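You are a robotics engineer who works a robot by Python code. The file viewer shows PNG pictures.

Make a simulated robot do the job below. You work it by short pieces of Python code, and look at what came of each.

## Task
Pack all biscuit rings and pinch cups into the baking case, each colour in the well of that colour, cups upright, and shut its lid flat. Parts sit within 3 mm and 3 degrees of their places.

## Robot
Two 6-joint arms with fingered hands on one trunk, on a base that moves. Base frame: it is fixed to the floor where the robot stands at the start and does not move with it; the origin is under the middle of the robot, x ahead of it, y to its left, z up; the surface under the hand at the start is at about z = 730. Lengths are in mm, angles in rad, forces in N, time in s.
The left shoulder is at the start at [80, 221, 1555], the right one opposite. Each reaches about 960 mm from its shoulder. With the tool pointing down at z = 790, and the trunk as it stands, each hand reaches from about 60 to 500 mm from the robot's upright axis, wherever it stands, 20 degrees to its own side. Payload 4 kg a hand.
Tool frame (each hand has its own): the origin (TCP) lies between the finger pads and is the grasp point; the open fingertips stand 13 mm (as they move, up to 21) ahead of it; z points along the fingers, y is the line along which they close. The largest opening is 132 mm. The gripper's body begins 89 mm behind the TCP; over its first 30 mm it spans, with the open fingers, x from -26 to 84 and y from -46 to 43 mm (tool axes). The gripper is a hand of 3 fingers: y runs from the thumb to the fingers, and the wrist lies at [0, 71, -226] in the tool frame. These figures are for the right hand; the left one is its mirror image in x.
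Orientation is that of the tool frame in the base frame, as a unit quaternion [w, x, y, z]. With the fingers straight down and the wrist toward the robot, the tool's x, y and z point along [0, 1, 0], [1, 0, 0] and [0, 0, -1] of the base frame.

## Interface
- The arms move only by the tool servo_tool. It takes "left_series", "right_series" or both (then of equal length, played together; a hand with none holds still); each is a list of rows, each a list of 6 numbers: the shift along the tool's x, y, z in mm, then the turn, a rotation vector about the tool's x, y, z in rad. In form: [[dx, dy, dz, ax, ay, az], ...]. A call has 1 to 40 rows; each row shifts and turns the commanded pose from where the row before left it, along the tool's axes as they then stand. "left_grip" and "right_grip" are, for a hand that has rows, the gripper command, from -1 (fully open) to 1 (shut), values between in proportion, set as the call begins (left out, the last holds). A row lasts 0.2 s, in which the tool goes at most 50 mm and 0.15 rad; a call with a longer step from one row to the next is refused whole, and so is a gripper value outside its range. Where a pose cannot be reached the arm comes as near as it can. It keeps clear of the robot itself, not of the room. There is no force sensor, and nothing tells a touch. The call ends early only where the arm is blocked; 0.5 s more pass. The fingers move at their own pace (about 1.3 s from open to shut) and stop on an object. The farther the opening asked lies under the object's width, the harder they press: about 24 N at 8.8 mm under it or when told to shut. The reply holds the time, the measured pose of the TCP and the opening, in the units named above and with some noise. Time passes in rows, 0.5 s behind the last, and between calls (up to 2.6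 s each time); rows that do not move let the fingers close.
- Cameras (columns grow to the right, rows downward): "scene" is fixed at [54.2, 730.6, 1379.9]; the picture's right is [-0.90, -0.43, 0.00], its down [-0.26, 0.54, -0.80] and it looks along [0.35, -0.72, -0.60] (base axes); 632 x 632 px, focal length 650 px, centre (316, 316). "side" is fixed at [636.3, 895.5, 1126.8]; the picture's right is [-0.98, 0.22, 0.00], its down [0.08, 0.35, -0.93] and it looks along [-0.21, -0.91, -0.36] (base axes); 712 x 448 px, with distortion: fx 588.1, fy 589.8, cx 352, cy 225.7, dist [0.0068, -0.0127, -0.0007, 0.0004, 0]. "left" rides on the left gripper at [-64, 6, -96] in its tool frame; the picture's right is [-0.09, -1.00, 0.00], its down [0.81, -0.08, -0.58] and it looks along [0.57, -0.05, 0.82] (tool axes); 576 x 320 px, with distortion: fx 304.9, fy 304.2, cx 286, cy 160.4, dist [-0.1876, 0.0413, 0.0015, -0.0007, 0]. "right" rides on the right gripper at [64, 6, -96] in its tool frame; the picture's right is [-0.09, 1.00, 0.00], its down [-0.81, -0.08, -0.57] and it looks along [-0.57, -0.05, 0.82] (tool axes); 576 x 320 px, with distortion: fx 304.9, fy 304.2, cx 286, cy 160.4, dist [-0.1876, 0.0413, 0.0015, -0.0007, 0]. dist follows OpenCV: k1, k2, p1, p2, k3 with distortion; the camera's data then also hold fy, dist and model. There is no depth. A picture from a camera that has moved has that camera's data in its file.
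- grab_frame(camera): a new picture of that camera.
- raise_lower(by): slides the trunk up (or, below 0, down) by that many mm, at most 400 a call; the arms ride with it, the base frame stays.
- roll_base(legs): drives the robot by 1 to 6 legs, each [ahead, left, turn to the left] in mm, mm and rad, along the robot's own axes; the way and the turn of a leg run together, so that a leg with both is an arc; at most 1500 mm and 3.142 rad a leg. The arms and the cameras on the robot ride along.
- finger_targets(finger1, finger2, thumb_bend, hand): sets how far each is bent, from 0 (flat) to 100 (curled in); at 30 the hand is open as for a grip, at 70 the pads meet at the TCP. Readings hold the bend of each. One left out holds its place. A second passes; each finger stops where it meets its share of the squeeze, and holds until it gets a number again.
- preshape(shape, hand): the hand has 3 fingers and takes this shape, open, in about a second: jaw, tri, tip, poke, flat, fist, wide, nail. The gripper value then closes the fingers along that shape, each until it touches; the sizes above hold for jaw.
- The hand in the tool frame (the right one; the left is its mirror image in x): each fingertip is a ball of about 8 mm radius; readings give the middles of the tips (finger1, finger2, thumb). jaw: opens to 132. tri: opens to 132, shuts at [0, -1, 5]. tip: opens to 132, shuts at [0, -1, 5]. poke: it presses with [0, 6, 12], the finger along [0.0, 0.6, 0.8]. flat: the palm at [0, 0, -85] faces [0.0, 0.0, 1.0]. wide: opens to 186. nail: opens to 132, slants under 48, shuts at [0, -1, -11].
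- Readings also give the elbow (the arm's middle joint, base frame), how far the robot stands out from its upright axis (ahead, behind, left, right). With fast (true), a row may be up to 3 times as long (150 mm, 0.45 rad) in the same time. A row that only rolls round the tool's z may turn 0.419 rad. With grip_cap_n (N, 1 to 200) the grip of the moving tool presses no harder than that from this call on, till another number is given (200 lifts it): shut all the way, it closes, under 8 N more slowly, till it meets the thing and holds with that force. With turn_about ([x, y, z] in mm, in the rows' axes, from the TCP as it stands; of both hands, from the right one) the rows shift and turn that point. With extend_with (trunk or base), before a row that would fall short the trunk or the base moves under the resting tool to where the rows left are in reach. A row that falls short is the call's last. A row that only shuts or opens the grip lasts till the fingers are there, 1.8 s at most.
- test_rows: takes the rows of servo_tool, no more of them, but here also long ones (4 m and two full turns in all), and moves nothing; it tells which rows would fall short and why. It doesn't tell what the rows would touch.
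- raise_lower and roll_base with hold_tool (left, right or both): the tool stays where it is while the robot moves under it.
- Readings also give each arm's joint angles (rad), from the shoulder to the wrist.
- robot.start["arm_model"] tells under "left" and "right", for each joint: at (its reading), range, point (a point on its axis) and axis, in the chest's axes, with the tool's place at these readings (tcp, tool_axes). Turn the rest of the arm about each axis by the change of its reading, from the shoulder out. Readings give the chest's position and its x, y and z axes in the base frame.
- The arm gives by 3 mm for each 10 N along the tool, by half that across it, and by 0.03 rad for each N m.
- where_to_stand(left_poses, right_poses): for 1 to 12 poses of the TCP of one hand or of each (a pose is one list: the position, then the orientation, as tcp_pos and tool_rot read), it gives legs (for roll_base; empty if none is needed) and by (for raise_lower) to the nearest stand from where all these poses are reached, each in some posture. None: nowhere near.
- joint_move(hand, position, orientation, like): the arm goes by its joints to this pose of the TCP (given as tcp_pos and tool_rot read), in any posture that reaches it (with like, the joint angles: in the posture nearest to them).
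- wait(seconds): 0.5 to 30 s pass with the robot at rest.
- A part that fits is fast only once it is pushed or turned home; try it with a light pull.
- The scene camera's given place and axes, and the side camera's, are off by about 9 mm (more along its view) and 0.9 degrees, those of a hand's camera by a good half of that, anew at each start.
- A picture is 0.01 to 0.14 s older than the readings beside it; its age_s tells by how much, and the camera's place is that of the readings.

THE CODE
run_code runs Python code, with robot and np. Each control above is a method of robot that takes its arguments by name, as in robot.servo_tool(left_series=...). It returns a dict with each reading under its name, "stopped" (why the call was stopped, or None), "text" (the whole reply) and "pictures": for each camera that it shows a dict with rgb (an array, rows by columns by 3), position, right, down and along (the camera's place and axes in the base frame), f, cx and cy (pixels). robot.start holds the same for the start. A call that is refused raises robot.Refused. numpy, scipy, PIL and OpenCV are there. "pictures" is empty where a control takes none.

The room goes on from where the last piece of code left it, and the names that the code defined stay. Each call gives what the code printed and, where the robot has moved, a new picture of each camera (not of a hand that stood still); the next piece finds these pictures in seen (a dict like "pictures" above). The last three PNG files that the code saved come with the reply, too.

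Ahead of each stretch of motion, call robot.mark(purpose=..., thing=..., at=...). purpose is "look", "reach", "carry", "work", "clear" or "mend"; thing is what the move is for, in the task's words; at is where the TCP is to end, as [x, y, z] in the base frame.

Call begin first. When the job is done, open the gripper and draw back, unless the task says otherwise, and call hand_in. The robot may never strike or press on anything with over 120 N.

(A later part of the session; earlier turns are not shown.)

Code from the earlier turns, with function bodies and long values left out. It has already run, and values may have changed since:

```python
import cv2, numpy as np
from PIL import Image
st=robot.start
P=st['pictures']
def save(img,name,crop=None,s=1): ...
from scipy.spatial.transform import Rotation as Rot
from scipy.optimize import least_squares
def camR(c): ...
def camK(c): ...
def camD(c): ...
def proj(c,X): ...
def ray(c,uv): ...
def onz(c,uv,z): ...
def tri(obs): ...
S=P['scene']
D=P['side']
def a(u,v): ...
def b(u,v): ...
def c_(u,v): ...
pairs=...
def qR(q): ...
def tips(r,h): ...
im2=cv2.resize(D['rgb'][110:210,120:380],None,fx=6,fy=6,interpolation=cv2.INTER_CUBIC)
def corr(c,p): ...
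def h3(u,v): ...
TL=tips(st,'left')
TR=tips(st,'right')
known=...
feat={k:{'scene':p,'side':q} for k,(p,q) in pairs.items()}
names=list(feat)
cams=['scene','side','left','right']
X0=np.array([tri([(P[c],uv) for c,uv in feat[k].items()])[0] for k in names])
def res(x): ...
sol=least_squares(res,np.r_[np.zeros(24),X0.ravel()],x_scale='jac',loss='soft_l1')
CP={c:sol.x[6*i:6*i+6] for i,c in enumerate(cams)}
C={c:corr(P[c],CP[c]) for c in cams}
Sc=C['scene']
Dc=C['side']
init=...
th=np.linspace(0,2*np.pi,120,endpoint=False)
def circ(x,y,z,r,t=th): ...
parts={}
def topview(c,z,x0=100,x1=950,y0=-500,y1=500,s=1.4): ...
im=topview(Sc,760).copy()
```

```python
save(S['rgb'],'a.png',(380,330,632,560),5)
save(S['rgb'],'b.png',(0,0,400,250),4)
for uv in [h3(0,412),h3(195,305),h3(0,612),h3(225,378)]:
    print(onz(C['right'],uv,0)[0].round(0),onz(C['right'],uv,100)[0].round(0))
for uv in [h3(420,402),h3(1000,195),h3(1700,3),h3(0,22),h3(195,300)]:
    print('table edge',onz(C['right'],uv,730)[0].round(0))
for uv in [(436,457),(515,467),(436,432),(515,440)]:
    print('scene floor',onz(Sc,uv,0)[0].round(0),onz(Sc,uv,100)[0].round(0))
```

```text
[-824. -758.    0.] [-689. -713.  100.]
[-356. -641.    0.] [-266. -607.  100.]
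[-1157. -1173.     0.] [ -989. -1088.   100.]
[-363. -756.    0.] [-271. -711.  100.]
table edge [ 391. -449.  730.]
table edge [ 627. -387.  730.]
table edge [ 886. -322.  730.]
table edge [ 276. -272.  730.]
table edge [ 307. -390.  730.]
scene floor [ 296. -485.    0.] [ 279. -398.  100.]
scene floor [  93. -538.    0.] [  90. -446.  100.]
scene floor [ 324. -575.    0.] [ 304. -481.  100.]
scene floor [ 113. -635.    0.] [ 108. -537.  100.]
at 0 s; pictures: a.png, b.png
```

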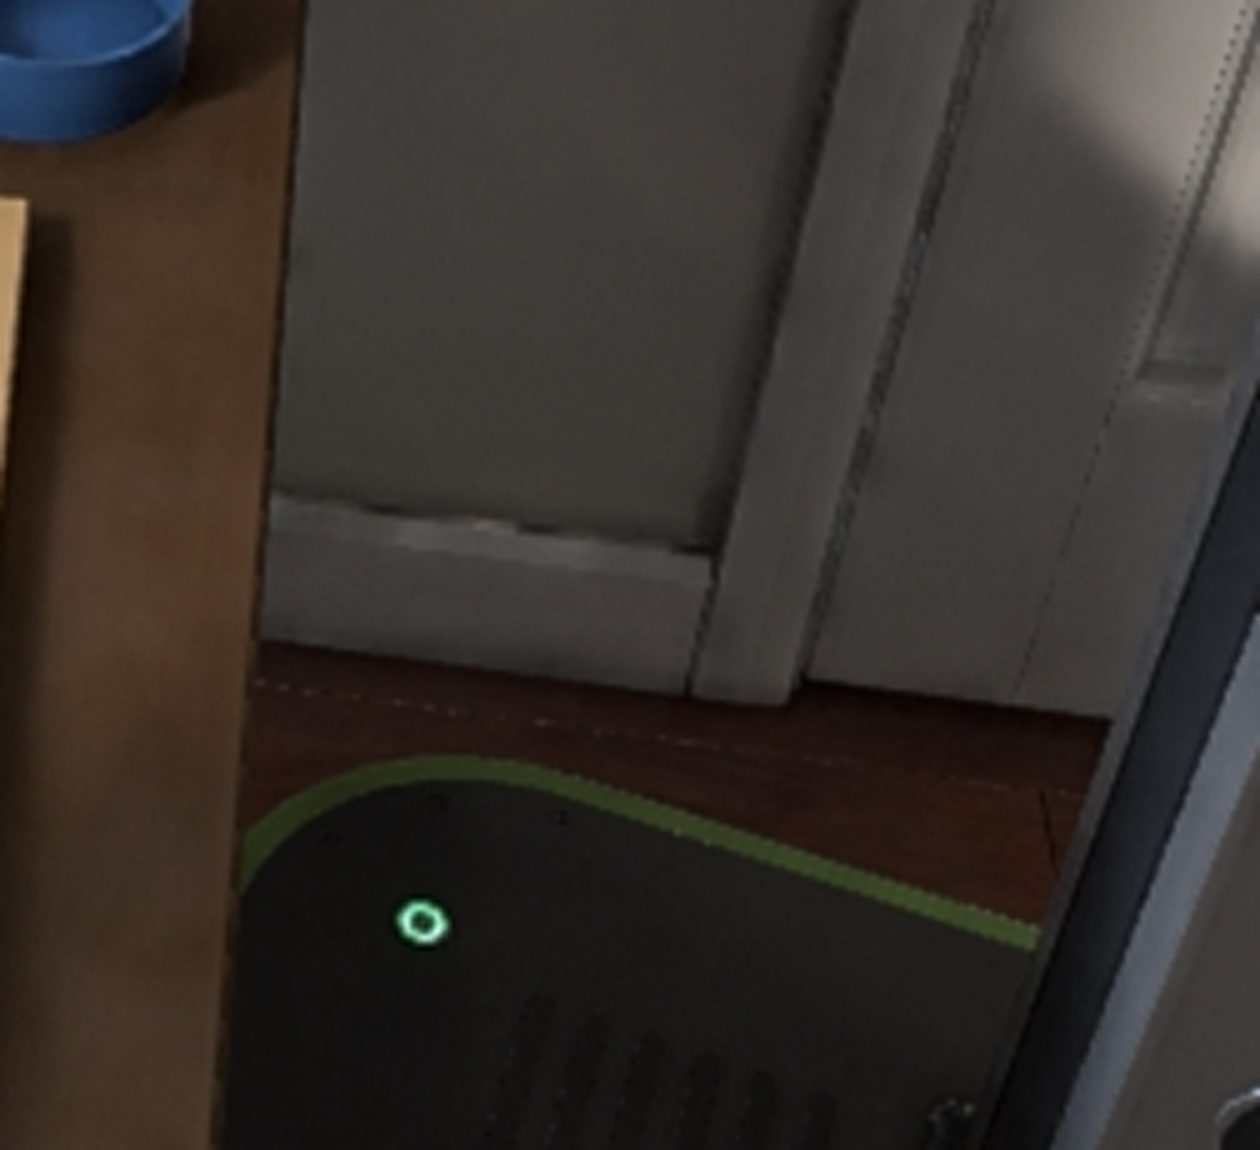

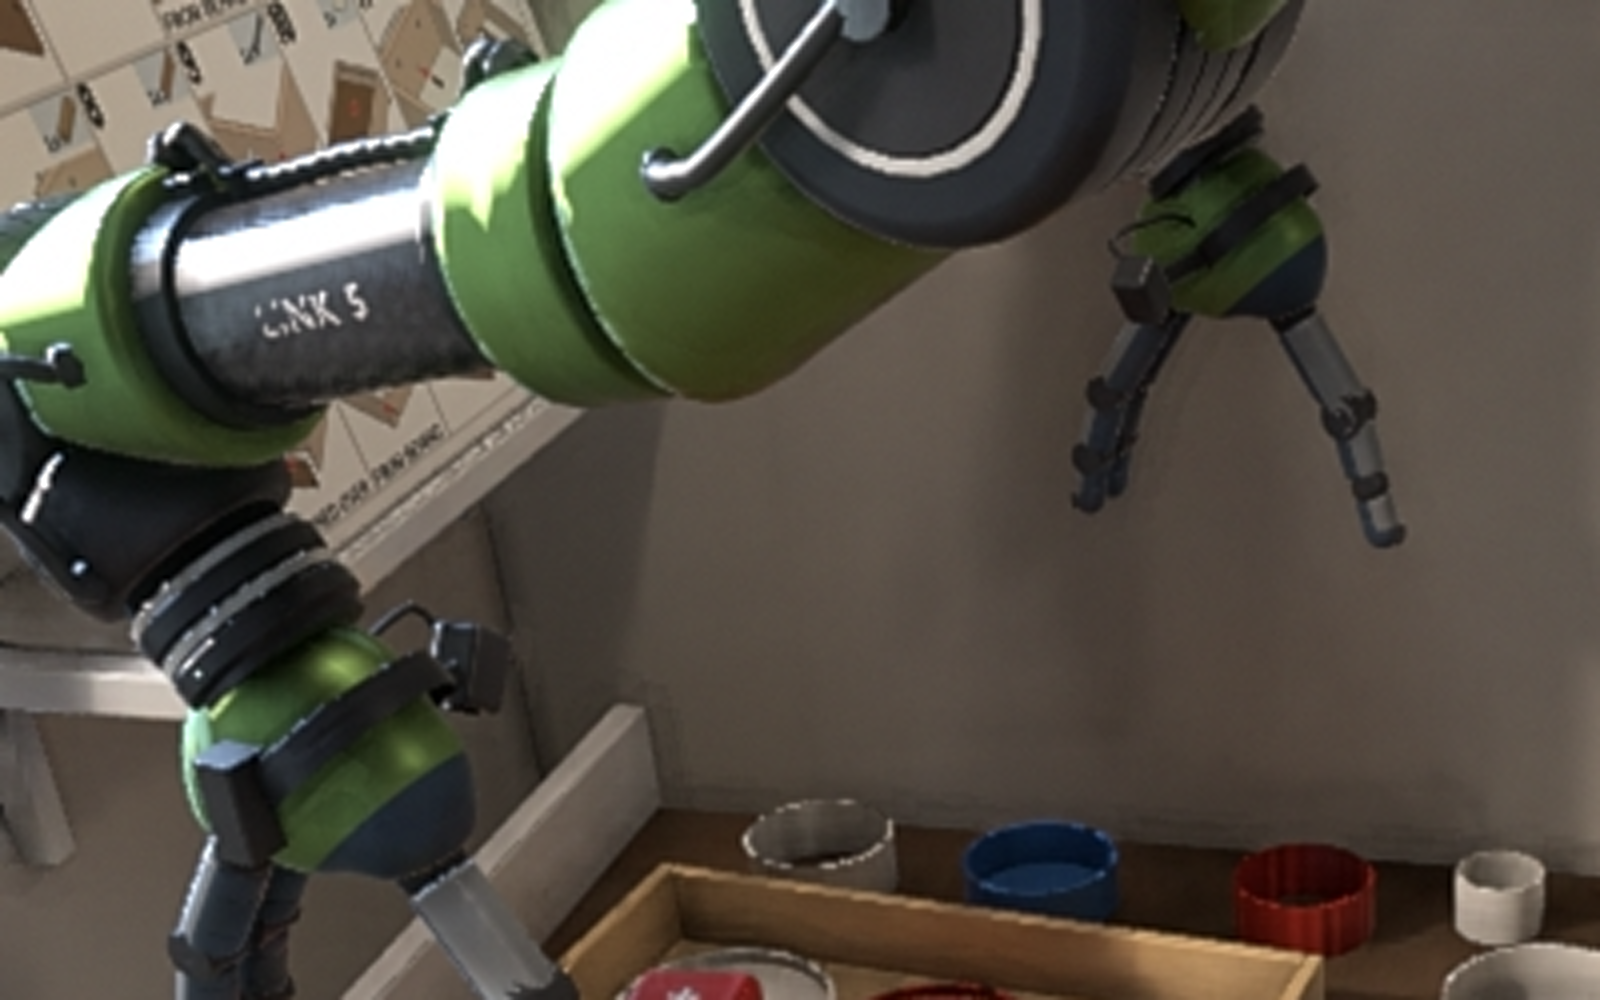

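```python
AM=st['arm_model'];CH0=np.array(st['chest position']);CHA=np.array(st['chest axes']).T
JI=[0,1,3,4,5,6]
def fk(h,q,dz=0,full=False):
    m=AM[h];R=np.eye(3);t=np.zeros(3);pts=[]
    for i,j in enumerate(JI):
        p=np.array(m['point'][j]);ax=np.array(m['axis'][j]);ax=ax/np.linalg.norm(ax)
        pts.append(R@p+t)
        Rj=Rot.from_rotvec(ax*(q[i]-m['at'][j])).as_matrix()
        t=t+R@(p-Rj@p);R=R@Rj
    o=CH0+[0,0,dz]
    pos=o+CHA@(R@np.array(m['tcp'])+t);Rt=CHA@R@np.array(m['tool_axes']).T
    if full: return pos,Rt,np.array([o+CHA@p for p in pts])
    return pos,Rt
def Rdown(psi):
    p=np.radians(psi);y=np.array([np.cos(p),np.sin(p),0]);z=np.array([0,0,-1.]);return np.c_[np.cross(y,z),y,z]
def lims(h): r=np.array([AM[h]['range'][j] for j in JI]);return r[:,0],r[:,1]
def ik(h,pos,R,dz,q0):
    def f(q):
        p,Rt=fk(h,q,dz);return np.r_[p-pos,200*Rot.from_matrix(Rt@R.T).as_rotvec()]
    s=least_squares(f,q0,method='lm');return s.x,np.linalg.norm(s.fun)
# closed form, both wrist branches
def ikc(h,pos,R,dz):
    m=AM[h];A=np.array(m['tool_axes']).T
    wt=A.T@(np.array(m['point'][5])-np.array(m['tcp']));a6t=A.T@np.array(m['axis'][6])
    o=CH0+[0,0,dz];W=CHA.T@(np.array(pos)+R@wt-o);Rc=CHA.T@R
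    s=np.array(m['point'][1]);e=np.array(m['point'][3]);w=np.array(m['point'][5])
    L1=np.linalg.norm(e-s);L2=np.linalg.norm(w-e)
    v=W-s;Dd=np.linalg.norm(v)
    if Dd>L1+L2: return None
    def el(u): return np.arctan2(u[2],np.hypot(u[0],u[1]))
    az=np.arctan2(v[1],v[0]);az0=np.arctan2((w-s)[1],(w-s)[0])
    al=np.arccos((L1**2+Dd**2-L2**2)/(2*L1*Dd));be=np.pi-np.arccos((L1**2+L2**2-Dd**2)/(2*L1*L2))
    q=np.array([m['at'][j] for j in JI],float)
    q[0]+=(az-az0)*np.sign(m['axis'][0][2]);q[1]+=(el(v)-al)-el(e-s);q[2]+=be-(el(w-e)-el(e-s))
    Ra=np.eye(3)
    for i in range(3): Ra=Ra@Rot.from_rotvec(np.array(m['axis'][JI[i]])*(q[i]-m['at'][JI[i]])).as_matrix()
    a4,a5,a6=[np.array(m['axis'][j])/np.linalg.norm(m['axis'][j]) for j in (4,5,6)]
    Rw=Ra.T@Rc@A.T
    # zero config frames
    R4=Rot.from_rotvec(-a4*m['at'][4]).as_matrix();R5=Rot.from_rotvec(-a5*m['at'][5]).as_matrix();R6=Rot.from_rotvec(-a6*m['at'][6]).as_matrix()
    Z=R4@R5@R6;b5=R4@a5;b6=R4@R5@a6
    M=Rw@Z.T;b5=b5-a4*(b5@a4);b5/=np.linalg.norm(b5);B=np.c_[a4,b5,np.cross(a4,b5)]
    e3=Rot.from_matrix(B.T@M@B).as_euler('XYX');sg=np.sign(b6@a4)
    wr=lambda x:(x+np.pi)%(2*np.pi)-np.pi
    o1=q.copy();o1[3:]=[e3[0],e3[1],sg*e3[2]];o2=q.copy();o2[3:]=[wr(e3[0]+np.pi),-e3[1],wr(sg*e3[2]+np.pi)]
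    return o2,o1
def marg(h,q): lo,hi=lims(h);return np.minimum(q-lo,hi-q)
for h in ('left','right'): print(np.round(ikc(h,st[h+'_tcp_pos'],qR(st[h+'_tool_rot']),0),3))
q=ikc('right',[700,-100,800],Rdown(140),-300)[0];print(q,fk('right',q,-300))
parts['R_left'].update(x=692,y=36,r=41)
T={k:(p['x'],p['y']) for k,p in parts.items()};T.update(wellB=(545,-165),wellR=(653,-150),wellW=(762,-136),knob=(297,219))
def rng(h,xy,psi,zs=(758,850),br=0):
    ok=[]
    for dz in range(0,-560,-10):
        g=True
        for z in zs:
            s=ikc(h,[xy[0],xy[1],z],Rdown(psi),dz)
            if s is None or marg(h,s[br]).min()<0.04: g=False;break
        if g: ok.append(dz)
    return (ok[0],ok[-1]) if ok else None
psis=[0,50,80,100,120,140,160,200,230,260,320]
print('psi',psis)
for k,xy in T.items(): print(k.ljust(11),[rng('right',xy,p) for p in psis])
```

```text
[[ 1.000e-03  7.140e-01  5.790e-01  1.000e-03 -1.990e+00  1.000e-03]
 [ 1.000e-03  7.140e-01  5.790e-01 -3.141e+00  1.990e+00 -3.141e+00]]
[[ 0.214  0.693  0.621 -0.151 -2.    -0.228]
 [ 0.214  0.693  0.621  2.99   2.     2.914]]
[-0.28578393  0.6275323   1.20727428 -0.57140739 -1.42657231 -2.19359984] (array([ 700.02672981, -100.42908171,  799.8700318 ]), array([[-6.42851722e-01, -7.66010840e-01, -1.60103287e-04],
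       [-7.65993360e-01,  6.42861139e-01,  2.22363843e-05],
       [ 8.58876378e-05,  1.36932588e-04, -1.00002361e+00]]))
psi [0, 50, 80, 100, 120, 140, 160, 200, 230, 260, 320]
W_farleft   [None, None, None, (-440, -550), (-350, -550), (-300, -550), (-270, -550), (-280, -550), (-350, -550), (-520, -530), None]
B_far       [None, None, (-200, -320), (-160, -430), (-130, -530), (-110, -550), (-100, -400), (-110, -550), (-140, -500), (-190, -350), None]
R_far       [None, (-70, -110), (-40, -250), (-20, -340), (0, -400), (0, -440), (0, -70), (0, -430), (-10, -350), (-40, -210), None]
W_farsmall  [None, (0, -110), (0, -250), (0, -340), (0, -380), (0, -410), None, (0, -380), (0, -280), (0, -140), None]
W_farright  [None, (0, -140), (0, -280), (0, -340), (0, -380), (0, -190), (0, -320), (0, -330), (0, -220), (0, -80), None]
W_big2      [None, (0, -40), (0, -160), (0, -260), (0, -330), (0, -340), (0, -320), (0, -330), (0, -310), (0, -180), None]
W_tiny      [None, (0, 0), (0, -70), (0, -160), (0, -250), (0, -330), (0, -370), None, (0, -370), (0, -300), (0, -40)]
R_dark      [None, None, (0, -60), (0, -150), (0, -240), (0, -280), (0, -260), (0, -90), (0, -260), (0, -280), (0, -30)]
B_big       [None, None, (0, 0), (0, -60), (0, -140), (0, -230), (0, -310), (0, -280), (0, -280), (0, -310), (0, -110)]
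B_med       [None, None, (-40, -60), (-20, -120), (0, -210), (0, -310), (0, -370), (0, -190), (0, -420), (0, -370), (-20, -110)]
R_tiny      [None, None, None, (-60, -110), (-40, -190), (-20, -290), (0, -370), (0, -430), (0, -360), (0, -400), (-40, -160)]
B_small     [None, None, None, (-110, -110), (-80, -180), (-60, -280), (-40, -370), (-10, -460), (0, -30), (-10, -450), (-70, -210)]
R_big       [None, None, None, (-130, -200), (-100, -290), (-70, -390), (-50, -460), None, (-40, -490), (-60, -430), (-140, -160)]
R_left      [None, None, None, (-350, -370), (-280, -470), (-240, -550), (-200, -550), None, (-180, -550), (-220, -550), None]
W_left      [None, None, None, None, None, None, (-450, -550), None, (-400, -550), None, None]
R_med       [None, None, None, None, (-170, -190), (-140, -280), (-110, -380), (-60, -510), None, (-60, -520), (-130, -300)]
W_big       [None, None, None, None, None, None, (-420, -550), (-290, -550), None, (-270, -550), (-460, -550)]
R_small     [None, None, None, None, None, (-390, -390), (-320, -500), (-220, -550), (-190, -550), (-190, -550), (-290, -550)]
wellB       [None, None, (-50, -140), (-30, -240), (-10, -330), (0, -400), (0, -430), (0, -360), (0, -410), (-20, -310), None]
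wellR       [None, None, (-180, -220), (-150, -320), (-120, -420), (-90, -500), (-70, -540), (-70, -400), (-90, -510), (-120, -390), None]
wellW       [None, None, None, (-360, -520), (-290, -550), (-250, -550), (-220, -550), (-210, -540), (-240, -550), (-310, -550), None]
knob        [(-80, -120), None, None, None, (-90, -100), (-70, -170), (-50, -270), (-10, -420), (0, -380), (0, -440), (-40, -300)]
at 0 s; pictures: none, as the robot has not moved
```

```python
psis=[0,97,120,142,170,190,210,232,260,277,322]
print('psi',psis)
for k in ['W_big','R_small','R_med','B_small','R_tiny','knob','W_left','wellB','wellR','wellW']: print(k.ljust(11),[rng('left',T[k],p) for p in psis])
save(D['rgb'],'a.png',(0,0,360,448),3)
for uv in [(82,147),(147,101)]:
    print([onz(Sc,uv,z)[0].round(0) for z in (950,1000,1050)])
for uv in [(91,115),(90,100)]:
    print([ (Dc['position']+ray(Dc,uv)[0]*t).round(0) for t in (600,700,800,900,1000,1100,1300)])
print(tri([(Sc,(160.5,176.5)),(Dc,(68,179))]))
```

```text
psi [0, 97, 120, 142, 170, 190, 210, 232, 260, 277, 322]
W_big       [None, (-10, -130), (0, -240), (0, -340), (0, -400), (0, -310), (0, -160), (0, -400), (0, -340), (0, -280), (-20, -80)]
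R_small     [None, (0, -80), (0, -180), (0, -280), (0, -360), (0, -380), None, (0, -380), (0, -340), (0, -280), (0, -80)]
R_med       [None, (0, -210), (0, -310), (0, -360), (0, -290), (0, -230), (0, -380), (0, -340), (0, -230), (0, -150), (0, 0)]
B_small     [None, (0, -280), (0, -360), (0, -390), None, (0, -390), (0, -360), (0, -300), (0, -170), (0, -90), None]
R_tiny      [None, (0, -330), (0, -390), (0, -370), (0, -350), (0, -390), (0, -350), (0, -270), (0, -130), (-10, -70), None]
knob        [None, (0, -200), (0, -250), (0, -240), (0, -220), (0, -220), (0, -230), (0, -250), (0, -210), (0, -130), None]
W_left      [None, (-430, -550), (-340, -550), (-290, -550), None, (-290, -550), (-330, -550), (-400, -550), None, None, None]
wellB       [None, (-120, -550), (-100, -550), None, (-100, -550), (-120, -530), (-150, -440), (-190, -320), None, None, None]
wellR       [None, (-240, -550), (-210, -550), None, (-200, -550), (-230, -550), (-270, -550), (-340, -510), None, None, None]
wellW       [None, None, (-460, -550), (-410, -550), (-420, -550), (-490, -550), None, None, None, None, None]
[array([899., -81., 950.]), array([ 801.,   13., 1000.]), array([ 702.,  107., 1050.])]
[array([ 944., -326.,  950.]), array([ 840., -204., 1000.]), array([ 737.,  -82., 1050.])]
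[array([ 747.,  311., 1020.]), array([ 766.,  215., 1003.]), array([786., 118., 986.]), array([805.,  21., 969.]), array([824., -75., 952.]), array([ 843., -172.,  935.]), array([ 882., -365.,  901.])]
[array([ 747.,  309., 1033.]), array([ 766.,  212., 1018.]), array([ 785.,  115., 1003.]), array([804.,  18., 988.]), array([823., -79., 974.]), array([ 842., -176.,  959.]), array([ 880., -370.,  929.])]
(array([ 932.24291515, -312.86041359,  788.88660248]), [array([0.4, 0.9]), array([-0.6, -0.9])])
at 0 s; pictures: a.png
```

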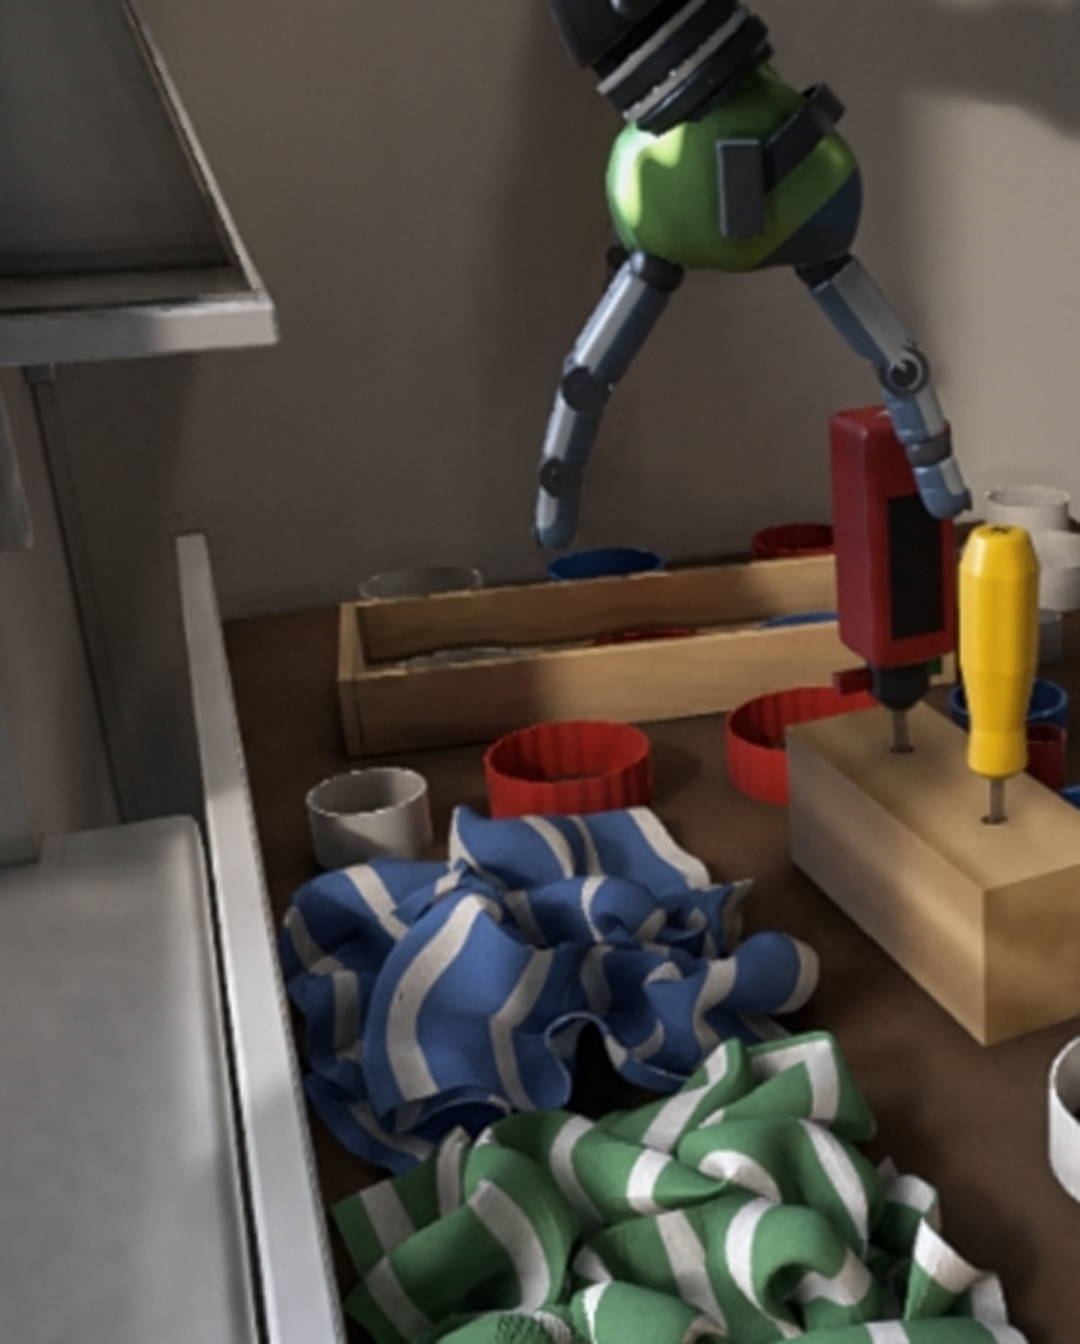

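```python
def Rz(t): return Rot.from_rotvec([0,0,t]).as_matrix()
def ikb(h,pos,R,base,dz):
    Rb=Rz(base[2]);return ikc(h,Rb.T@(np.array(pos,float)-[base[0],base[1],0]),Rb.T@R,dz)
def fkb(h,q,base,dz):
    p,R,pts=fk(h,q,dz,True);Rb=Rz(base[2]);o=np.array([base[0],base[1],0]);return Rb@p+o,Rb@R,pts@Rb.T+o
def okpsi(xy,base,dz,zs=(758,840)):
    o=[]
    for psi in range(90,260,10):
        g=True
        for z in zs:
            s=ikb('right',[xy[0],xy[1],z],Rdown(psi),base,dz)
            if s is None or marg('right',s[0]).min()<0.06 or s[0][2]<0.3 or s[0][5]>0: g=False;break
        if g:o.append(psi)
    return (o[0],o[-1]) if o else None
for base,dz in [((0,0,0),-300),((0,0,.24),-280),((40,10,.24),-240),((40,10,.24),-210),((60,15,.24),-200)]:
    print(base,dz,{k:okpsi(xy,base,dz) for k,xy in T.items()})
    s=ikb('right',[309,-50,758],Rdown(180),base,dz);print(s[0].round(2),fkb('right',s[0],base,dz)[2][2].round())
    s=ikb('right',[323,-158,758],Rdown(150),base,dz);print(s[0].round(2),fkb('right',s[0],base,dz)[2][2].round())
print(robot.where_to_stand(right_poses=[[787,58,760,*np.roll(Rot.from_matrix(Rdown(175)).as_quat(),1)]]).get('text'))
```

```text
(0, 0, 0) -300 {'W_farleft': (140, 160), 'B_far': (90, 160), 'R_far': (100, 150), 'W_farsmall': (90, 140), 'W_farright': (90, 130), 'W_big2': (110, 160), 'W_tiny': (130, 180), 'R_dark': None, 'B_big': (160, 180), 'B_med': (140, 190), 'R_tiny': (150, 200), 'B_small': (150, 210), 'R_big': (130, 190), 'R_left': (120, 190), 'W_left': None, 'R_med': (150, 220), 'W_big': (200, 220), 'R_small': (170, 230), 'wellB': (120, 170), 'wellR': (100, 170), 'wellW': (120, 170), 'knob': (170, 230)}
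[-0.82 -0.36  2.32 -0.49 -1.45 -2.39] [  12. -293.  890.]
[-0.49 -0.44  2.37 -0.58 -1.52 -2.22] [ -32. -281.  899.]
(0, 0, 0.24) -280 {'W_farleft': (100, 160), 'B_far': (90, 150), 'R_far': (90, 150), 'W_farsmall': (90, 140), 'W_farright': (90, 120), 'W_big2': (100, 130), 'W_tiny': (130, 180), 'R_dark': None, 'B_big': None, 'B_med': (140, 190), 'R_tiny': (150, 200), 'B_small': (150, 210), 'R_big': (130, 190), 'R_left': (110, 190), 'W_left': (160, 190), 'R_med': (150, 220), 'W_big': (170, 220), 'R_small': (140, 230), 'wellB': (110, 170), 'wellR': (100, 170), 'wellW': (90, 170), 'knob': (180, 230)}
[-0.69 -0.53  2.36 -0.55 -1.39 -2.24] [  34. -323.  932.]
[-0.27 -0.63  2.41 -0.59 -1.41 -2.13] [ -38. -289.  949.]
(40, 10, 0.24) -240 {'W_farleft': (90, 160), 'B_far': (90, 150), 'R_far': (90, 140), 'W_farsmall': (90, 130), 'W_farright': (90, 120), 'W_big2': (90, 150), 'W_tiny': (120, 180), 'R_dark': None, 'B_big': (150, 160), 'B_med': (140, 200), 'R_tiny': (150, 210), 'B_small': (150, 210), 'R_big': (130, 190), 'R_left': (110, 190), 'W_left': (140, 190), 'R_med': (150, 220), 'W_big': (160, 230), 'R_small': (140, 240), 'wellB': (110, 170), 'wellR': (100, 170), 'wellW': (90, 170), 'knob': (170, 240)}
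[-0.86 -0.63  2.3  -0.63 -1.35 -2.  ] [  82. -357.  990.]
[-0.36 -0.76  2.35 -0.64 -1.3  -1.93] [ -21. -316. 1016.]
(40, 10, 0.24) -210 {'W_farleft': (100, 160), 'B_far': (90, 150), 'R_far': (90, 140), 'W_farsmall': (90, 130), 'W_farright': (90, 120), 'W_big2': (90, 150), 'W_tiny': (120, 180), 'R_dark': (120, 150), 'B_big': (150, 210), 'B_med': (130, 200), 'R_tiny': (140, 210), 'B_small': (140, 210), 'R_big': (120, 190), 'R_left': (100, 190), 'W_left': (150, 190), 'R_med': (150, 220), 'W_big': (170, 230), 'R_small': (160, 240), 'wellB': (100, 170), 'wellR': (90, 170), 'wellW': (90, 170), 'knob': (170, 240)}
[-0.86 -0.63  2.21 -0.64 -1.28 -1.95] [  82. -355. 1019.]
[-0.36 -0.75  2.25 -0.66 -1.24 -1.88] [ -18. -314. 1043.]
(60, 15, 0.24) -200 {'W_farleft': (90, 160), 'B_far': (90, 150), 'R_far': (90, 140), 'W_farsmall': (90, 130), 'W_farright': (90, 120), 'W_big2': (90, 150), 'W_tiny': (110, 180), 'R_dark': (110, 160), 'B_big': (150, 220), 'B_med': (130, 200), 'R_tiny': (140, 210), 'B_small': (150, 220), 'R_big': (120, 190), 'R_left': (100, 190), 'W_left': (140, 190), 'R_med': (150, 220), 'W_big': (170, 230), 'R_small': (150, 240), 'wellB': (100, 170), 'wellR': (90, 170), 'wellW': (90, 170), 'knob': (170, 240)}
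[-0.97 -0.66  2.19 -0.67 -1.31 -1.83] [ 118. -369. 1035.]
[-0.43 -0.8   2.24 -0.69 -1.24 -1.78] [ 1.000e+00 -3.320e+02  1.065e+03]
legs: [[150.0, 75.0, 0.0]]
by: -400.0
at 0 s; pictures: scene, side
```

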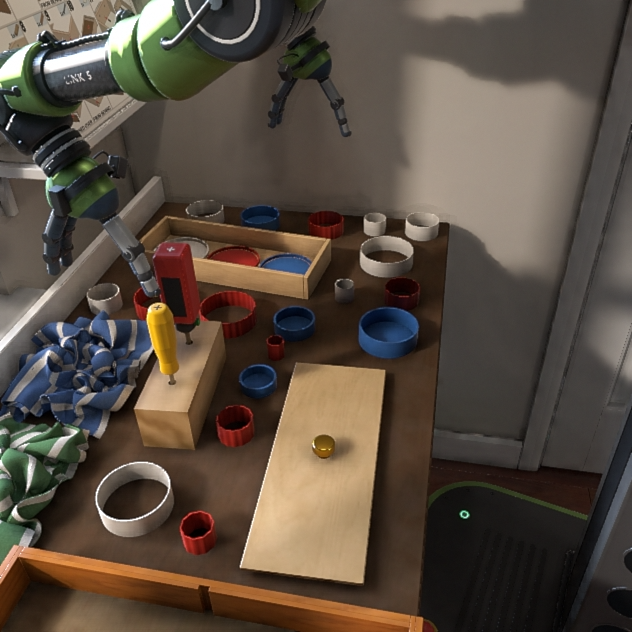

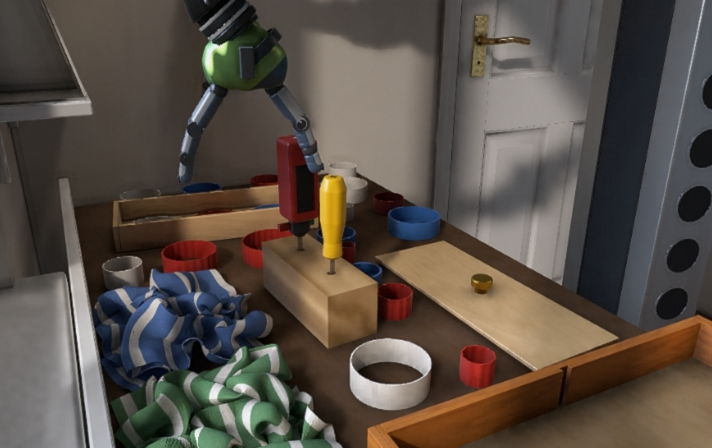

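```python
import time
t0=time.time()
for i in range(4):
    r=robot.grab_frame(camera='right');c=r['pictures']['right']
    print(r.get('clock'),r.get('right_tcp_pos'),r.get('right_tool_rot'),c['position'],c['along'],c['right'])
print(time.time()-t0,r.keys());print(r['text'])
BASE=(40,10,.24);DZ=-210
def rows_from(poses):
    out=[]
    for (p0,R0),(p1,R1) in zip(poses[:-1],poses[1:]):
        out.append([*(R0.T@(p1-p0)),*Rot.from_matrix(R0.T@R1).as_rotvec()])
    return np.array(out)
def pose(r,h='right'): return np.array(r[h+'_tcp_pos'],float),qR(r[h+'_tool_rot'])
# equivalent poses at the present stand, to test the tight ones
def equiv(pos,R):
    Rb=Rz(BASE[2]);return Rb.T@(np.array(pos,float)-[BASE[0],BASE[1],0])-[0,0,DZ],Rb.T@R
for k,psi in [('W_farright',115),('R_dark',140),('B_big',160),('W_big2',130),('W_left',170),('knob',210),('R_small',200),('W_big',200)]:
    seq=[pose(st),equiv([560,-160,900],Rdown(70)),equiv([520,-150,860],Rdown(140)),equiv([*T[k],850],Rdown(psi)),equiv([*T[k],758],Rdown(psi))]
    print(k,robot.test_rows(right_series=rows_from(seq).round(4).tolist())['text'][:400])
```

```text
None None None [ 590.3 -284.1 1036.5] [-0.0536 -0.5734 -0.8175] [ 0.9958 -0.0912 -0.0013]
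None None None [ 590.3 -284.1 1036.5] [-0.0536 -0.5734 -0.8175] [ 0.9958 -0.0912 -0.0013]
None None None [ 590.3 -284.1 1036.5] [-0.0536 -0.5734 -0.8175] [ 0.9958 -0.0912 -0.0013]
None None None [ 590.3 -284.1 1036.5] [-0.0536 -0.5734 -0.8175] [ 0.9958 -0.0912 -0.0013]
1.308835744857788 dict_keys(['stopped', 'text', 'taken', 'pictures'])
taken
W_farright right hand would fall short: row 1, 2, 3, 4 (row 1: joint 5 at its end (1 is at the shoulder); short by 215.0 mm and 0.977 rad; another posture of the arm reaches the last pose; with extend_with the robot looks for a place from which the rows are in reach)
right fingertips at the last pose, as now bent (base frame): [[193.0, -405.0, 963.0], [216.0, -401.0, 964.0], [234.0, -549.0, 965.0]]
R_dark right hand would fall short: row 1, 2, 3, 4 (row 1: joint 5 at its end (1 is at the shoulder); short by 215.0 mm and 0.977 rad; another posture of the arm reaches the last pose; with extend_with the robot looks for a place from which the rows are in reach)
right fingertips at the last pose, as now bent (base frame): [[181.0, -178.0, 963.0], [201.0, -164.0, 963.0], [279.0, -291.0, 965.0]]
B_big right hand would fall short: row 1, 2, 3, 4 (row 1: joint 5 at its end (1 is at the shoulder); short by 215.0 mm and 0.977 rad; another posture of the arm reaches the last pose; with extend_with the robot looks for a place from which the rows are in reach)
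right fingertips at the last pose, as now bent (base frame): [[178.0, -91.0, 963.0], [191.0, -71.0, 963.0], [308.0, -164.0, 965.0]]
W_big2 right hand would fall short: row 1, 2, 3, 4 (row 1: joint 5 at its end (1 is at the shoulder); short by 215.0 mm and 0.977 rad; no clear posture reaches the last pose from here; it does with the base 0.0 mm ahead and 100.0 to the left; it does with the tool turned by [-0.227, -0.122, 0.0] rad about the base axes; with extend_with the robot looks for a place from which the rows are in reach)
right 
W_left right hand would fall short: row 1, 2, 3 (row 1: joint 5 at its end (1 is at the shoulder); short by 215.0 mm and 0.977 rad; another posture of the arm reaches the last pose; with extend_with the robot looks for a place from which the rows are in reach)
right fingertips at the last pose, as now bent (base frame): [[664.0, -112.0, 965.0], [674.0, -90.0, 965.0], [805.0, -161.0, 966.0]]
knob right hand would fall short: row 1, 2, 3, 4 (row 1: joint 5 at its end (1 is at the shoulder); short by 215.0 mm and 0.977 rad; another posture of the arm reaches the last pose; with extend_with the robot looks for a place from which the rows are in reach)
right fingertips at the last pose, as now bent (base frame): [[231.0, 110.0, 964.0], [224.0, 133.0, 964.0], [371.0, 163.0, 965.0]]
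R_small right hand would fall short: row 1, 2, 3, 4 (row 1: joint 5 at its end (1 is at the shoulder); short by 215.0 mm and 0.977 rad; the last pose is in reach with the trunk moved by -450.0 mm; with extend_with the robot looks for a place from which the rows are in reach)
right fingertips at the last pose, as now bent (base frame): [[343.0, 266.0, 964.0], [341.0, 290.0, 964.0], [490.0, 294.0, 965.0]]
W_big right hand would fall short: row 1, 2, 3, 4 (row 1: joint 5 at its end (1 is at the shoulder); short by 215.0 mm and 0.977 rad; the last pose is in reach with the trunk moved by -350.0 mm; with extend_with the robot looks for a place from which the rows are in reach)
right fingertips at the last pose, as now bent (base frame): [[435.0, 234.0, 964.0], [432.0, 258.0, 964.0], [582.0, 263.0, 966.0]]
at 0 s; pictures: scene, side
```

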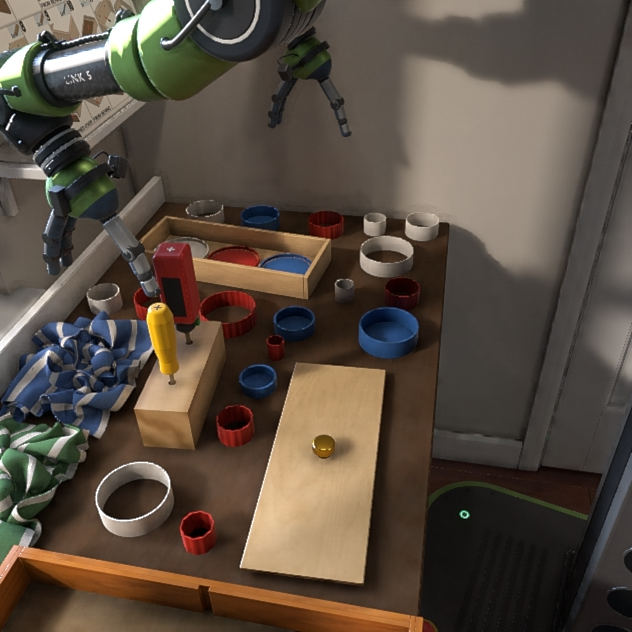

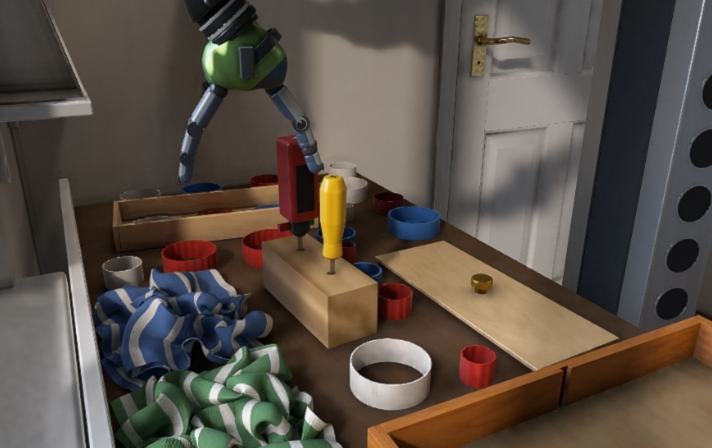

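```python
def q6(r,h): return np.array(r[h+'_joint angles'])[JI]
def jpath(h,qs,dz,n):
    qs=np.array(qs);out=[]
    for a_,b_ in zip(qs[:-1],qs[1:]):
        for s in np.linspace(0,1,n+1)[1:]: out.append(fk(h,a_+(b_-a_)*s,dz))
    return out
def test_eq(seqw,base,dz):
    global BASE,DZ
    BASE,DZ=base,dz
    p,R=equiv([520,-150,860],Rdown(140));qe=ikc('right',p,R,0)[0]
    qs=q6(st,'right');qm=qs+[0,0,0.1,0,.4,-.3]
    seq=[pose(st)]+jpath('right',[qs,qm,qe],0,8)
    last=(np.array([520,-150,860.]),140)
    for pw,psi in seqw:
        for s in np.linspace(0,1,5)[1:]: seq.append(equiv(last[0]+(np.array(pw)-last[0])*s,Rdown(last[1]+(psi-last[1])*s)))
        last=(np.array(pw,float),psi)
    t=robot.test_rows(right_series=rows_from(seq).round(4).tolist())['text']
    s=ikc('right',*seq[-1],0)[0]
    return t.split('\n')[0][:230],s.round(2),fk('right',s,0,True)[2][2].round()
for base,dz in [((40,10,.24),-210),((0,0,.24),-250)]:
  print(base,dz)
  for k,psi in [('W_farright',115),('W_farsmall',125),('R_dark',140),('B_big',160),('W_big2',130),('W_tiny',150),('W_left',170),('knob',210)]:
    print(k,test_eq([([*T[k],840],psi),([*T[k],758],psi)],base,dz))
```

```text
(40, 10, 0.24) -210
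W_farright ('every row is in reach', array([ 0.97, -0.43,  2.1 , -0.3 , -1.04, -2.66]), array([  10., -123., 1197.]))
W_farsmall ('every row is in reach', array([ 0.72, -0.28,  1.99, -0.34, -1.1 , -2.6 ]), array([  29., -178., 1183.]))
R_dark ('every row is in reach', array([-0.39, -0.71,  2.24, -0.69, -1.38, -1.73]), array([-121., -304., 1245.]))
B_big ('every row is in reach', array([-0.9 , -0.56,  2.18, -0.7 , -1.55, -1.66]), array([ -26., -353., 1217.]))
W_big2 ("right hand would fall short: row 20, 21, 22, 23, 24 (row 20: the arm would meet the robot's body; short by 29.0 mm and 0.035 rad; no clear posture reaches the last pose from here; it does with the base 0.0 mm ahead and 100.0 to th", array([ 0.38, -0.55,  2.17, -0.5 , -1.12, -2.3 ]), array([ -75., -161., 1215.]))
W_tiny ('every row is in reach', array([-0.22, -0.47,  2.12, -0.59, -1.28, -2.09]), array([ -53., -251., 1202.]))
W_left ('every row is in reach', array([-0.2 ,  0.73,  0.64, -0.52, -0.84, -2.28]), array([ 352., -167., 1300.]))
knob ('every row is in reach', array([-1.15, -0.02,  1.74, -0.54, -1.27, -2.23]), array([  92., -193., 1179.]))
(0, 0, 0.24) -250
W_farright ('every row is in reach', array([ 0.83, -0.35,  2.16, -0.36, -1.21, -2.57]), array([  17., -154., 1189.]))
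W_farsmall ('every row is in reach', array([ 0.63, -0.18,  2.02, -0.37, -1.25, -2.56]), array([  54., -204., 1178.]))
R_dark ('every row is in reach', array([-0.3 , -0.6 ,  2.31, -0.66, -1.47, -1.92]), array([ -94., -274., 1224.]))
B_big ('every row is in reach', array([-0.74, -0.48,  2.25, -0.67, -1.57, -1.88]), array([ -24., -315., 1204.]))
W_big2 ("right hand would fall short: row 23, 24 (row 23: the arm would meet the robot's body; short by 15.0 mm and 0.0 rad; the last pose is in reach with the trunk moved by -100.0 mm; with extend_with the robot looks for a place from whi", array([ 0.31, -0.44,  2.22, -0.5 , -1.29, -2.32]), array([ -41., -184., 1199.]))
W_tiny ('every row is in reach', array([-0.19, -0.35,  2.16, -0.56, -1.39, -2.21]), array([ -11., -238., 1188.]))
Traceback (most recent call last):
  File "code11", line 24, in <module>
    print(k,test_eq([([*T[k],840],psi),([*T[k],758],psi)],base,dz))
            ~~~~~~~^^^^^^^^^^^^^^^^^^^^^^^^^^^^^^^^^^^^^^^^^^^^^^^
  File "code11", line 19, in test_eq
    s=ikc('right',*seq[-1],0)[0]
      ~~~~~~~~~~~~~~~~~~~~~~~^^^
TypeError: 'NoneType' object is not subscriptable
at 0 s; pictures: scene, side
```

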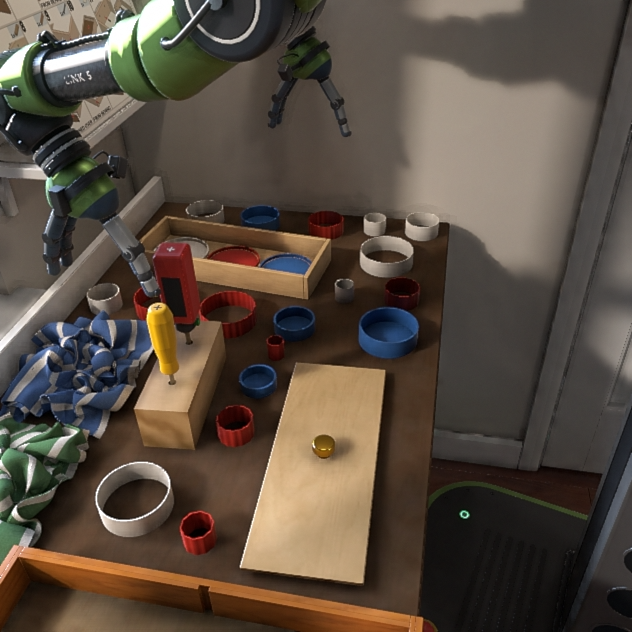

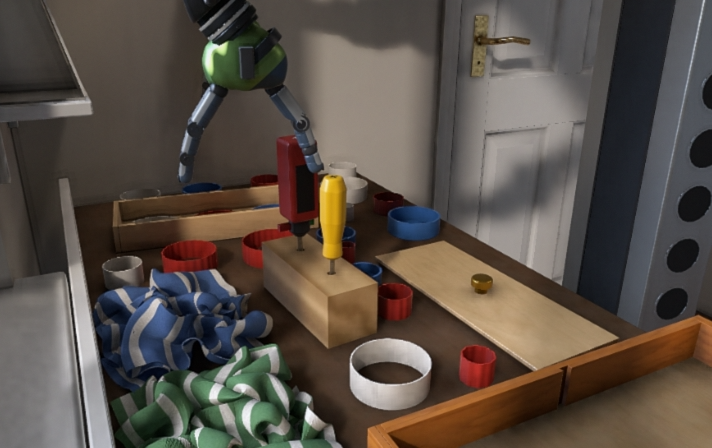

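```python
BASE,DZ=(40,10,.24),-210
for k,psi in [('W_big2',100),('W_big2',90),('W_farright',70),('W_farright',80)]:
    print(k,psi,test_eq([([*T[k],840],psi),([*T[k],758],psi)],BASE,DZ))
NW=np.array([-0.239,0.971]);TW=np.array([0.971,0.239])
def dwall(p): return (p[...,:2]-[324.8,-462])@NW+25
def hand_spheres(op,h='right'):
    yt=op/2+8;s=[]
    ypip=40+0.16*op+2; zt=5+8*np.sin(np.pi*min(op,132)/140)
    for x,sg in((12,1),(-12,1),(0,-1)):
        pts=np.array([[x,sg*yt,zt],[x,sg*(0.62*yt+0.38*ypip+3),zt-20],[x,sg*max(ypip,0.86*yt),zt-48],[x,sg*30,-88]])
        for (p0,p1,r) in((pts[0],pts[1],9),(pts[1],pts[2],11),(pts[2],pts[3],13)):
            for t in (0,.33,.66): s.append([*(p0+(p1-p0)*t),r])
    m=1 if h=='right' else -1
    s+=[[0,0,-125,46],[m*66,6,-105,20],[m*60,6,-125,20],[0,30,-175,42],[0,71,-226,58]]
    return np.array(s,float)
def sd_box(p,c,ang,hs,z0,z1):
    q=(p[:,:2]-c)@np.array([[np.cos(ang),-np.sin(ang)],[np.sin(ang),np.cos(ang)]])
    d=np.c_[np.abs(q)-hs,np.abs(p[:,2]-(z0+z1)/2)-(z1-z0)/2]
    return np.linalg.norm(np.maximum(d,0),axis=1)+np.minimum(d.max(1),0)
def sd_cyl(p,c,r,z0,z1):
    d=np.c_[np.linalg.norm(p[:,:2]-c,axis=1)-r,np.abs(p[:,2]-(z0+z1)/2)-(z1-z0)/2]
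    return np.linalg.norm(np.maximum(d,0),axis=1)+np.minimum(d.max(1),0)
CASE=dict(c=np.array([651.7,-143.3]),ang=np.radians(7.4),L=172,W=68,t=6,top=777)
def env(p,skip=()):
    o={'wall':dwall(p),'table':sd_box(p,np.array([324.8,-462])+TW*313+NW*700,np.radians(13.8),np.array([313,700]),700,730),
     'block':sd_box(p,np.array([524.5,196]),np.radians(19.5),np.array([36,95]),730,801),
     'redtool':sd_cyl(p,np.array([539,156]),26,800,958),'yellow':sd_cyl(p,np.array([509,237]),16,800,927),
     'shelf':sd_box(p,np.array([826,-45])+TW*100,np.radians(13.8),np.array([100,200]),983,1010),
     'rail':sd_box(p,np.array([932,-313])+TW*6+NW*500,np.radians(13.8),np.array([6,500]),730,790),
     'tray':sd_box(p,np.array([466,486])-TW*190+NW*200,np.radians(13.8),np.array([195,200]),730,790),
     'cloth':sd_box(p,np.array([690,240]),np.radians(13.8),np.array([105,135]),730,785)}
    c=CASE;u=np.array([np.cos(c['ang']),np.sin(c['ang'])]);v=np.array([-u[1],u[0]])
    if 'case' not in skip: o['case']=np.min([sd_box(p,c['c']+s*u*(c['L']-c['t']/2),c['ang'],np.array([c['t']/2,c['W']]),730,c['top']) for s in(1,-1)]+[sd_box(p,c['c']+s*v*(c['W']-c['t']/2),c['ang'],np.array([c['L'],c['t']/2]),730,c['top']) for s in(1,-1)],axis=0)
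    if 'lid' not in skip: o['lid']=np.minimum(sd_box(p,np.array([296,220]),np.radians(16.5),np.array([68,172]),730,744),sd_cyl(p,np.array([297,219]),13,730,765))
    for k,q in parts.items():
        if k not in skip: o[k]=sd_cyl(p,np.array([q['x'],q['y']]),q['r'],730,q['z'])
    return o
def clearance(poses,op,skip=(),h='right',extra=None,n=4):
    hs=hand_spheres(op,h)
    if extra is not None: hs=np.vstack([hs,extra])
    pts=np.vstack([p+hs[:,:3]@R.T for p,R in poses]);rad=np.tile(hs[:,3],len(poses))
    o={k:(round(float((v-rad).min()),1),int((v-rad).argmin()//len(hs))) for k,v in env(pts,skip).items()}
    return sorted(o.items(),key=lambda kv:kv[1][0])[:n]
def ease(n): s=np.linspace(0,1,n+1)[1:];return s-np.sin(2*np.pi*s)/(2*np.pi)*0.7
def bez(ctrl,s):
    c=[np.array(x,float) for x in ctrl]
    while len(c)>1: c=[a_+(b_-a_)*s for a_,b_ in zip(c[:-1],c[1:])]
    return c[0]
N=34
pe,Re=equiv([418,-128,835],Rdown(150));qe=ikc('right',pe,Re,0)[0];qs=q6(st,'right')
ctr=[qs,qs+(qe-qs)*np.array([.75,.45,.5,.3,.6,.3]),qe]
seqR=[pose(st)]+[fk('right',bez(ctr,s)) for s in ease(N)]
ql=q6(st,'left');qle=np.array([1.45,0.02,2.25,0,-1.9,0])
ctl=[ql,np.array([.5,.55,1.75,0,-1.85,0]),qle]
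seqL=[pose(st,'left')]+[fk('left',bez(ctl,s)) for s in ease(N)]
rR=rows_from(seqR);rL=rows_from(seqL)
for r in(rR,rL): print(np.linalg.norm(r[:,:3],axis=1).max(),np.linalg.norm(r[:,3:],axis=1).max())
print(np.array([p for p,R in seqR])[::3].round(),np.array([p for p,R in seqL])[::3].round())
print(clearance(seqR,132),clearance(seqR[6:],132),clearance(seqL,132,h='left'),clearance(seqL[2:],132,h='left'))
print(robot.test_rows(right_series=rR.round(4).tolist(),left_series=rL.round(4).tolist())['text'])
```

```text
W_big2 100 ("right hand would fall short: row 22, 23, 24 (row 22: the arm would meet the robot's body; short by 16.0 mm and 0.0 rad; the last pose is in reach with the trunk moved by -150.0 mm; with extend_with the robot looks for a place from", array([ 0.28, -0.46,  2.12, -0.68, -1.5 , -1.79]), array([ -50., -184., 1202.]))
W_big2 90 ('every row is in reach', array([ 0.27, -0.43,  2.1 , -0.7 , -1.62, -1.66]), array([ -38., -188., 1198.]))
W_farright 70 ('every row is in reach', array([ 0.82, -0.31,  2.02, -0.68, -1.52, -1.84]), array([  25., -164., 1186.]))
W_farright 80 ('every row is in reach', array([ 0.84, -0.34,  2.04, -0.64, -1.4 , -1.98]), array([  19., -154., 1188.]))
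20.447530545987583 0.1265947594770766
49.23837340596235 0.0916370105255556
[[ 584. -347.  941.]
 [ 585. -336.  939.]
 [ 591. -319.  934.]
 [ 595. -292.  929.]
 [ 591. -254.  927.]
 [ 569. -213.  932.]
 [ 525. -183.  946.]
 [ 469. -172.  967.]
 [ 416. -181.  990.]
 [ 377. -197. 1013.]
 [ 352. -211. 1030.]
 [ 338. -221. 1042.]] [[ 601.  220.  939.]
 [ 615.  236.  953.]
 [ 641.  265.  974.]
 [ 671.  318. 1010.]
 [ 684.  404. 1062.]
 [ 653.  514. 1120.]
 [ 568.  621. 1168.]
 [ 449.  695. 1196.]
 [ 330.  727. 1206.]
 [ 239.  730. 1206.]
 [ 181.  722. 1204.]
 [ 147.  715. 1201.]]
[('wall', (-0.2, 0)), ('case', (118.5, 15)), ('R_far', (130.8, 13)), ('W_big2', (153.9, 16))] [('wall', (33.3, 0)), ('case', (118.5, 9)), ('R_far', (130.8, 7)), ('W_big2', (153.9, 10))] [('yellow', (1.2, 0)), ('redtool', (28.0, 0)), ('shelf', (108.6, 3)), ('block', (122.9, 0))] [('yellow', (7.4, 0)), ('redtool', (35.8, 0)), ('shelf', (108.6, 1)), ('block', (128.8, 0))]
left hand would fall short: row 1 (row 1: joint 5 at its end (1 is at the shoulder); short by 6.0 mm and 0.017 rad; another posture of the arm reaches the last pose; with extend_with the robot looks for a place from which the rows are in reach)
left fingertips at the last pose, as now bent (base frame): [[155.0, 751.0, 1265.0], [131.0, 754.0, 1265.0], [134.0, 681.0, 1135.0]]
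right fingertips at the last pose, as now bent (base frame): [[272.0, -182.0, 1041.0], [288.0, -164.0, 1041.0], [388.0, -276.0, 1042.0]]
at 0 s; pictures: scene, side
```

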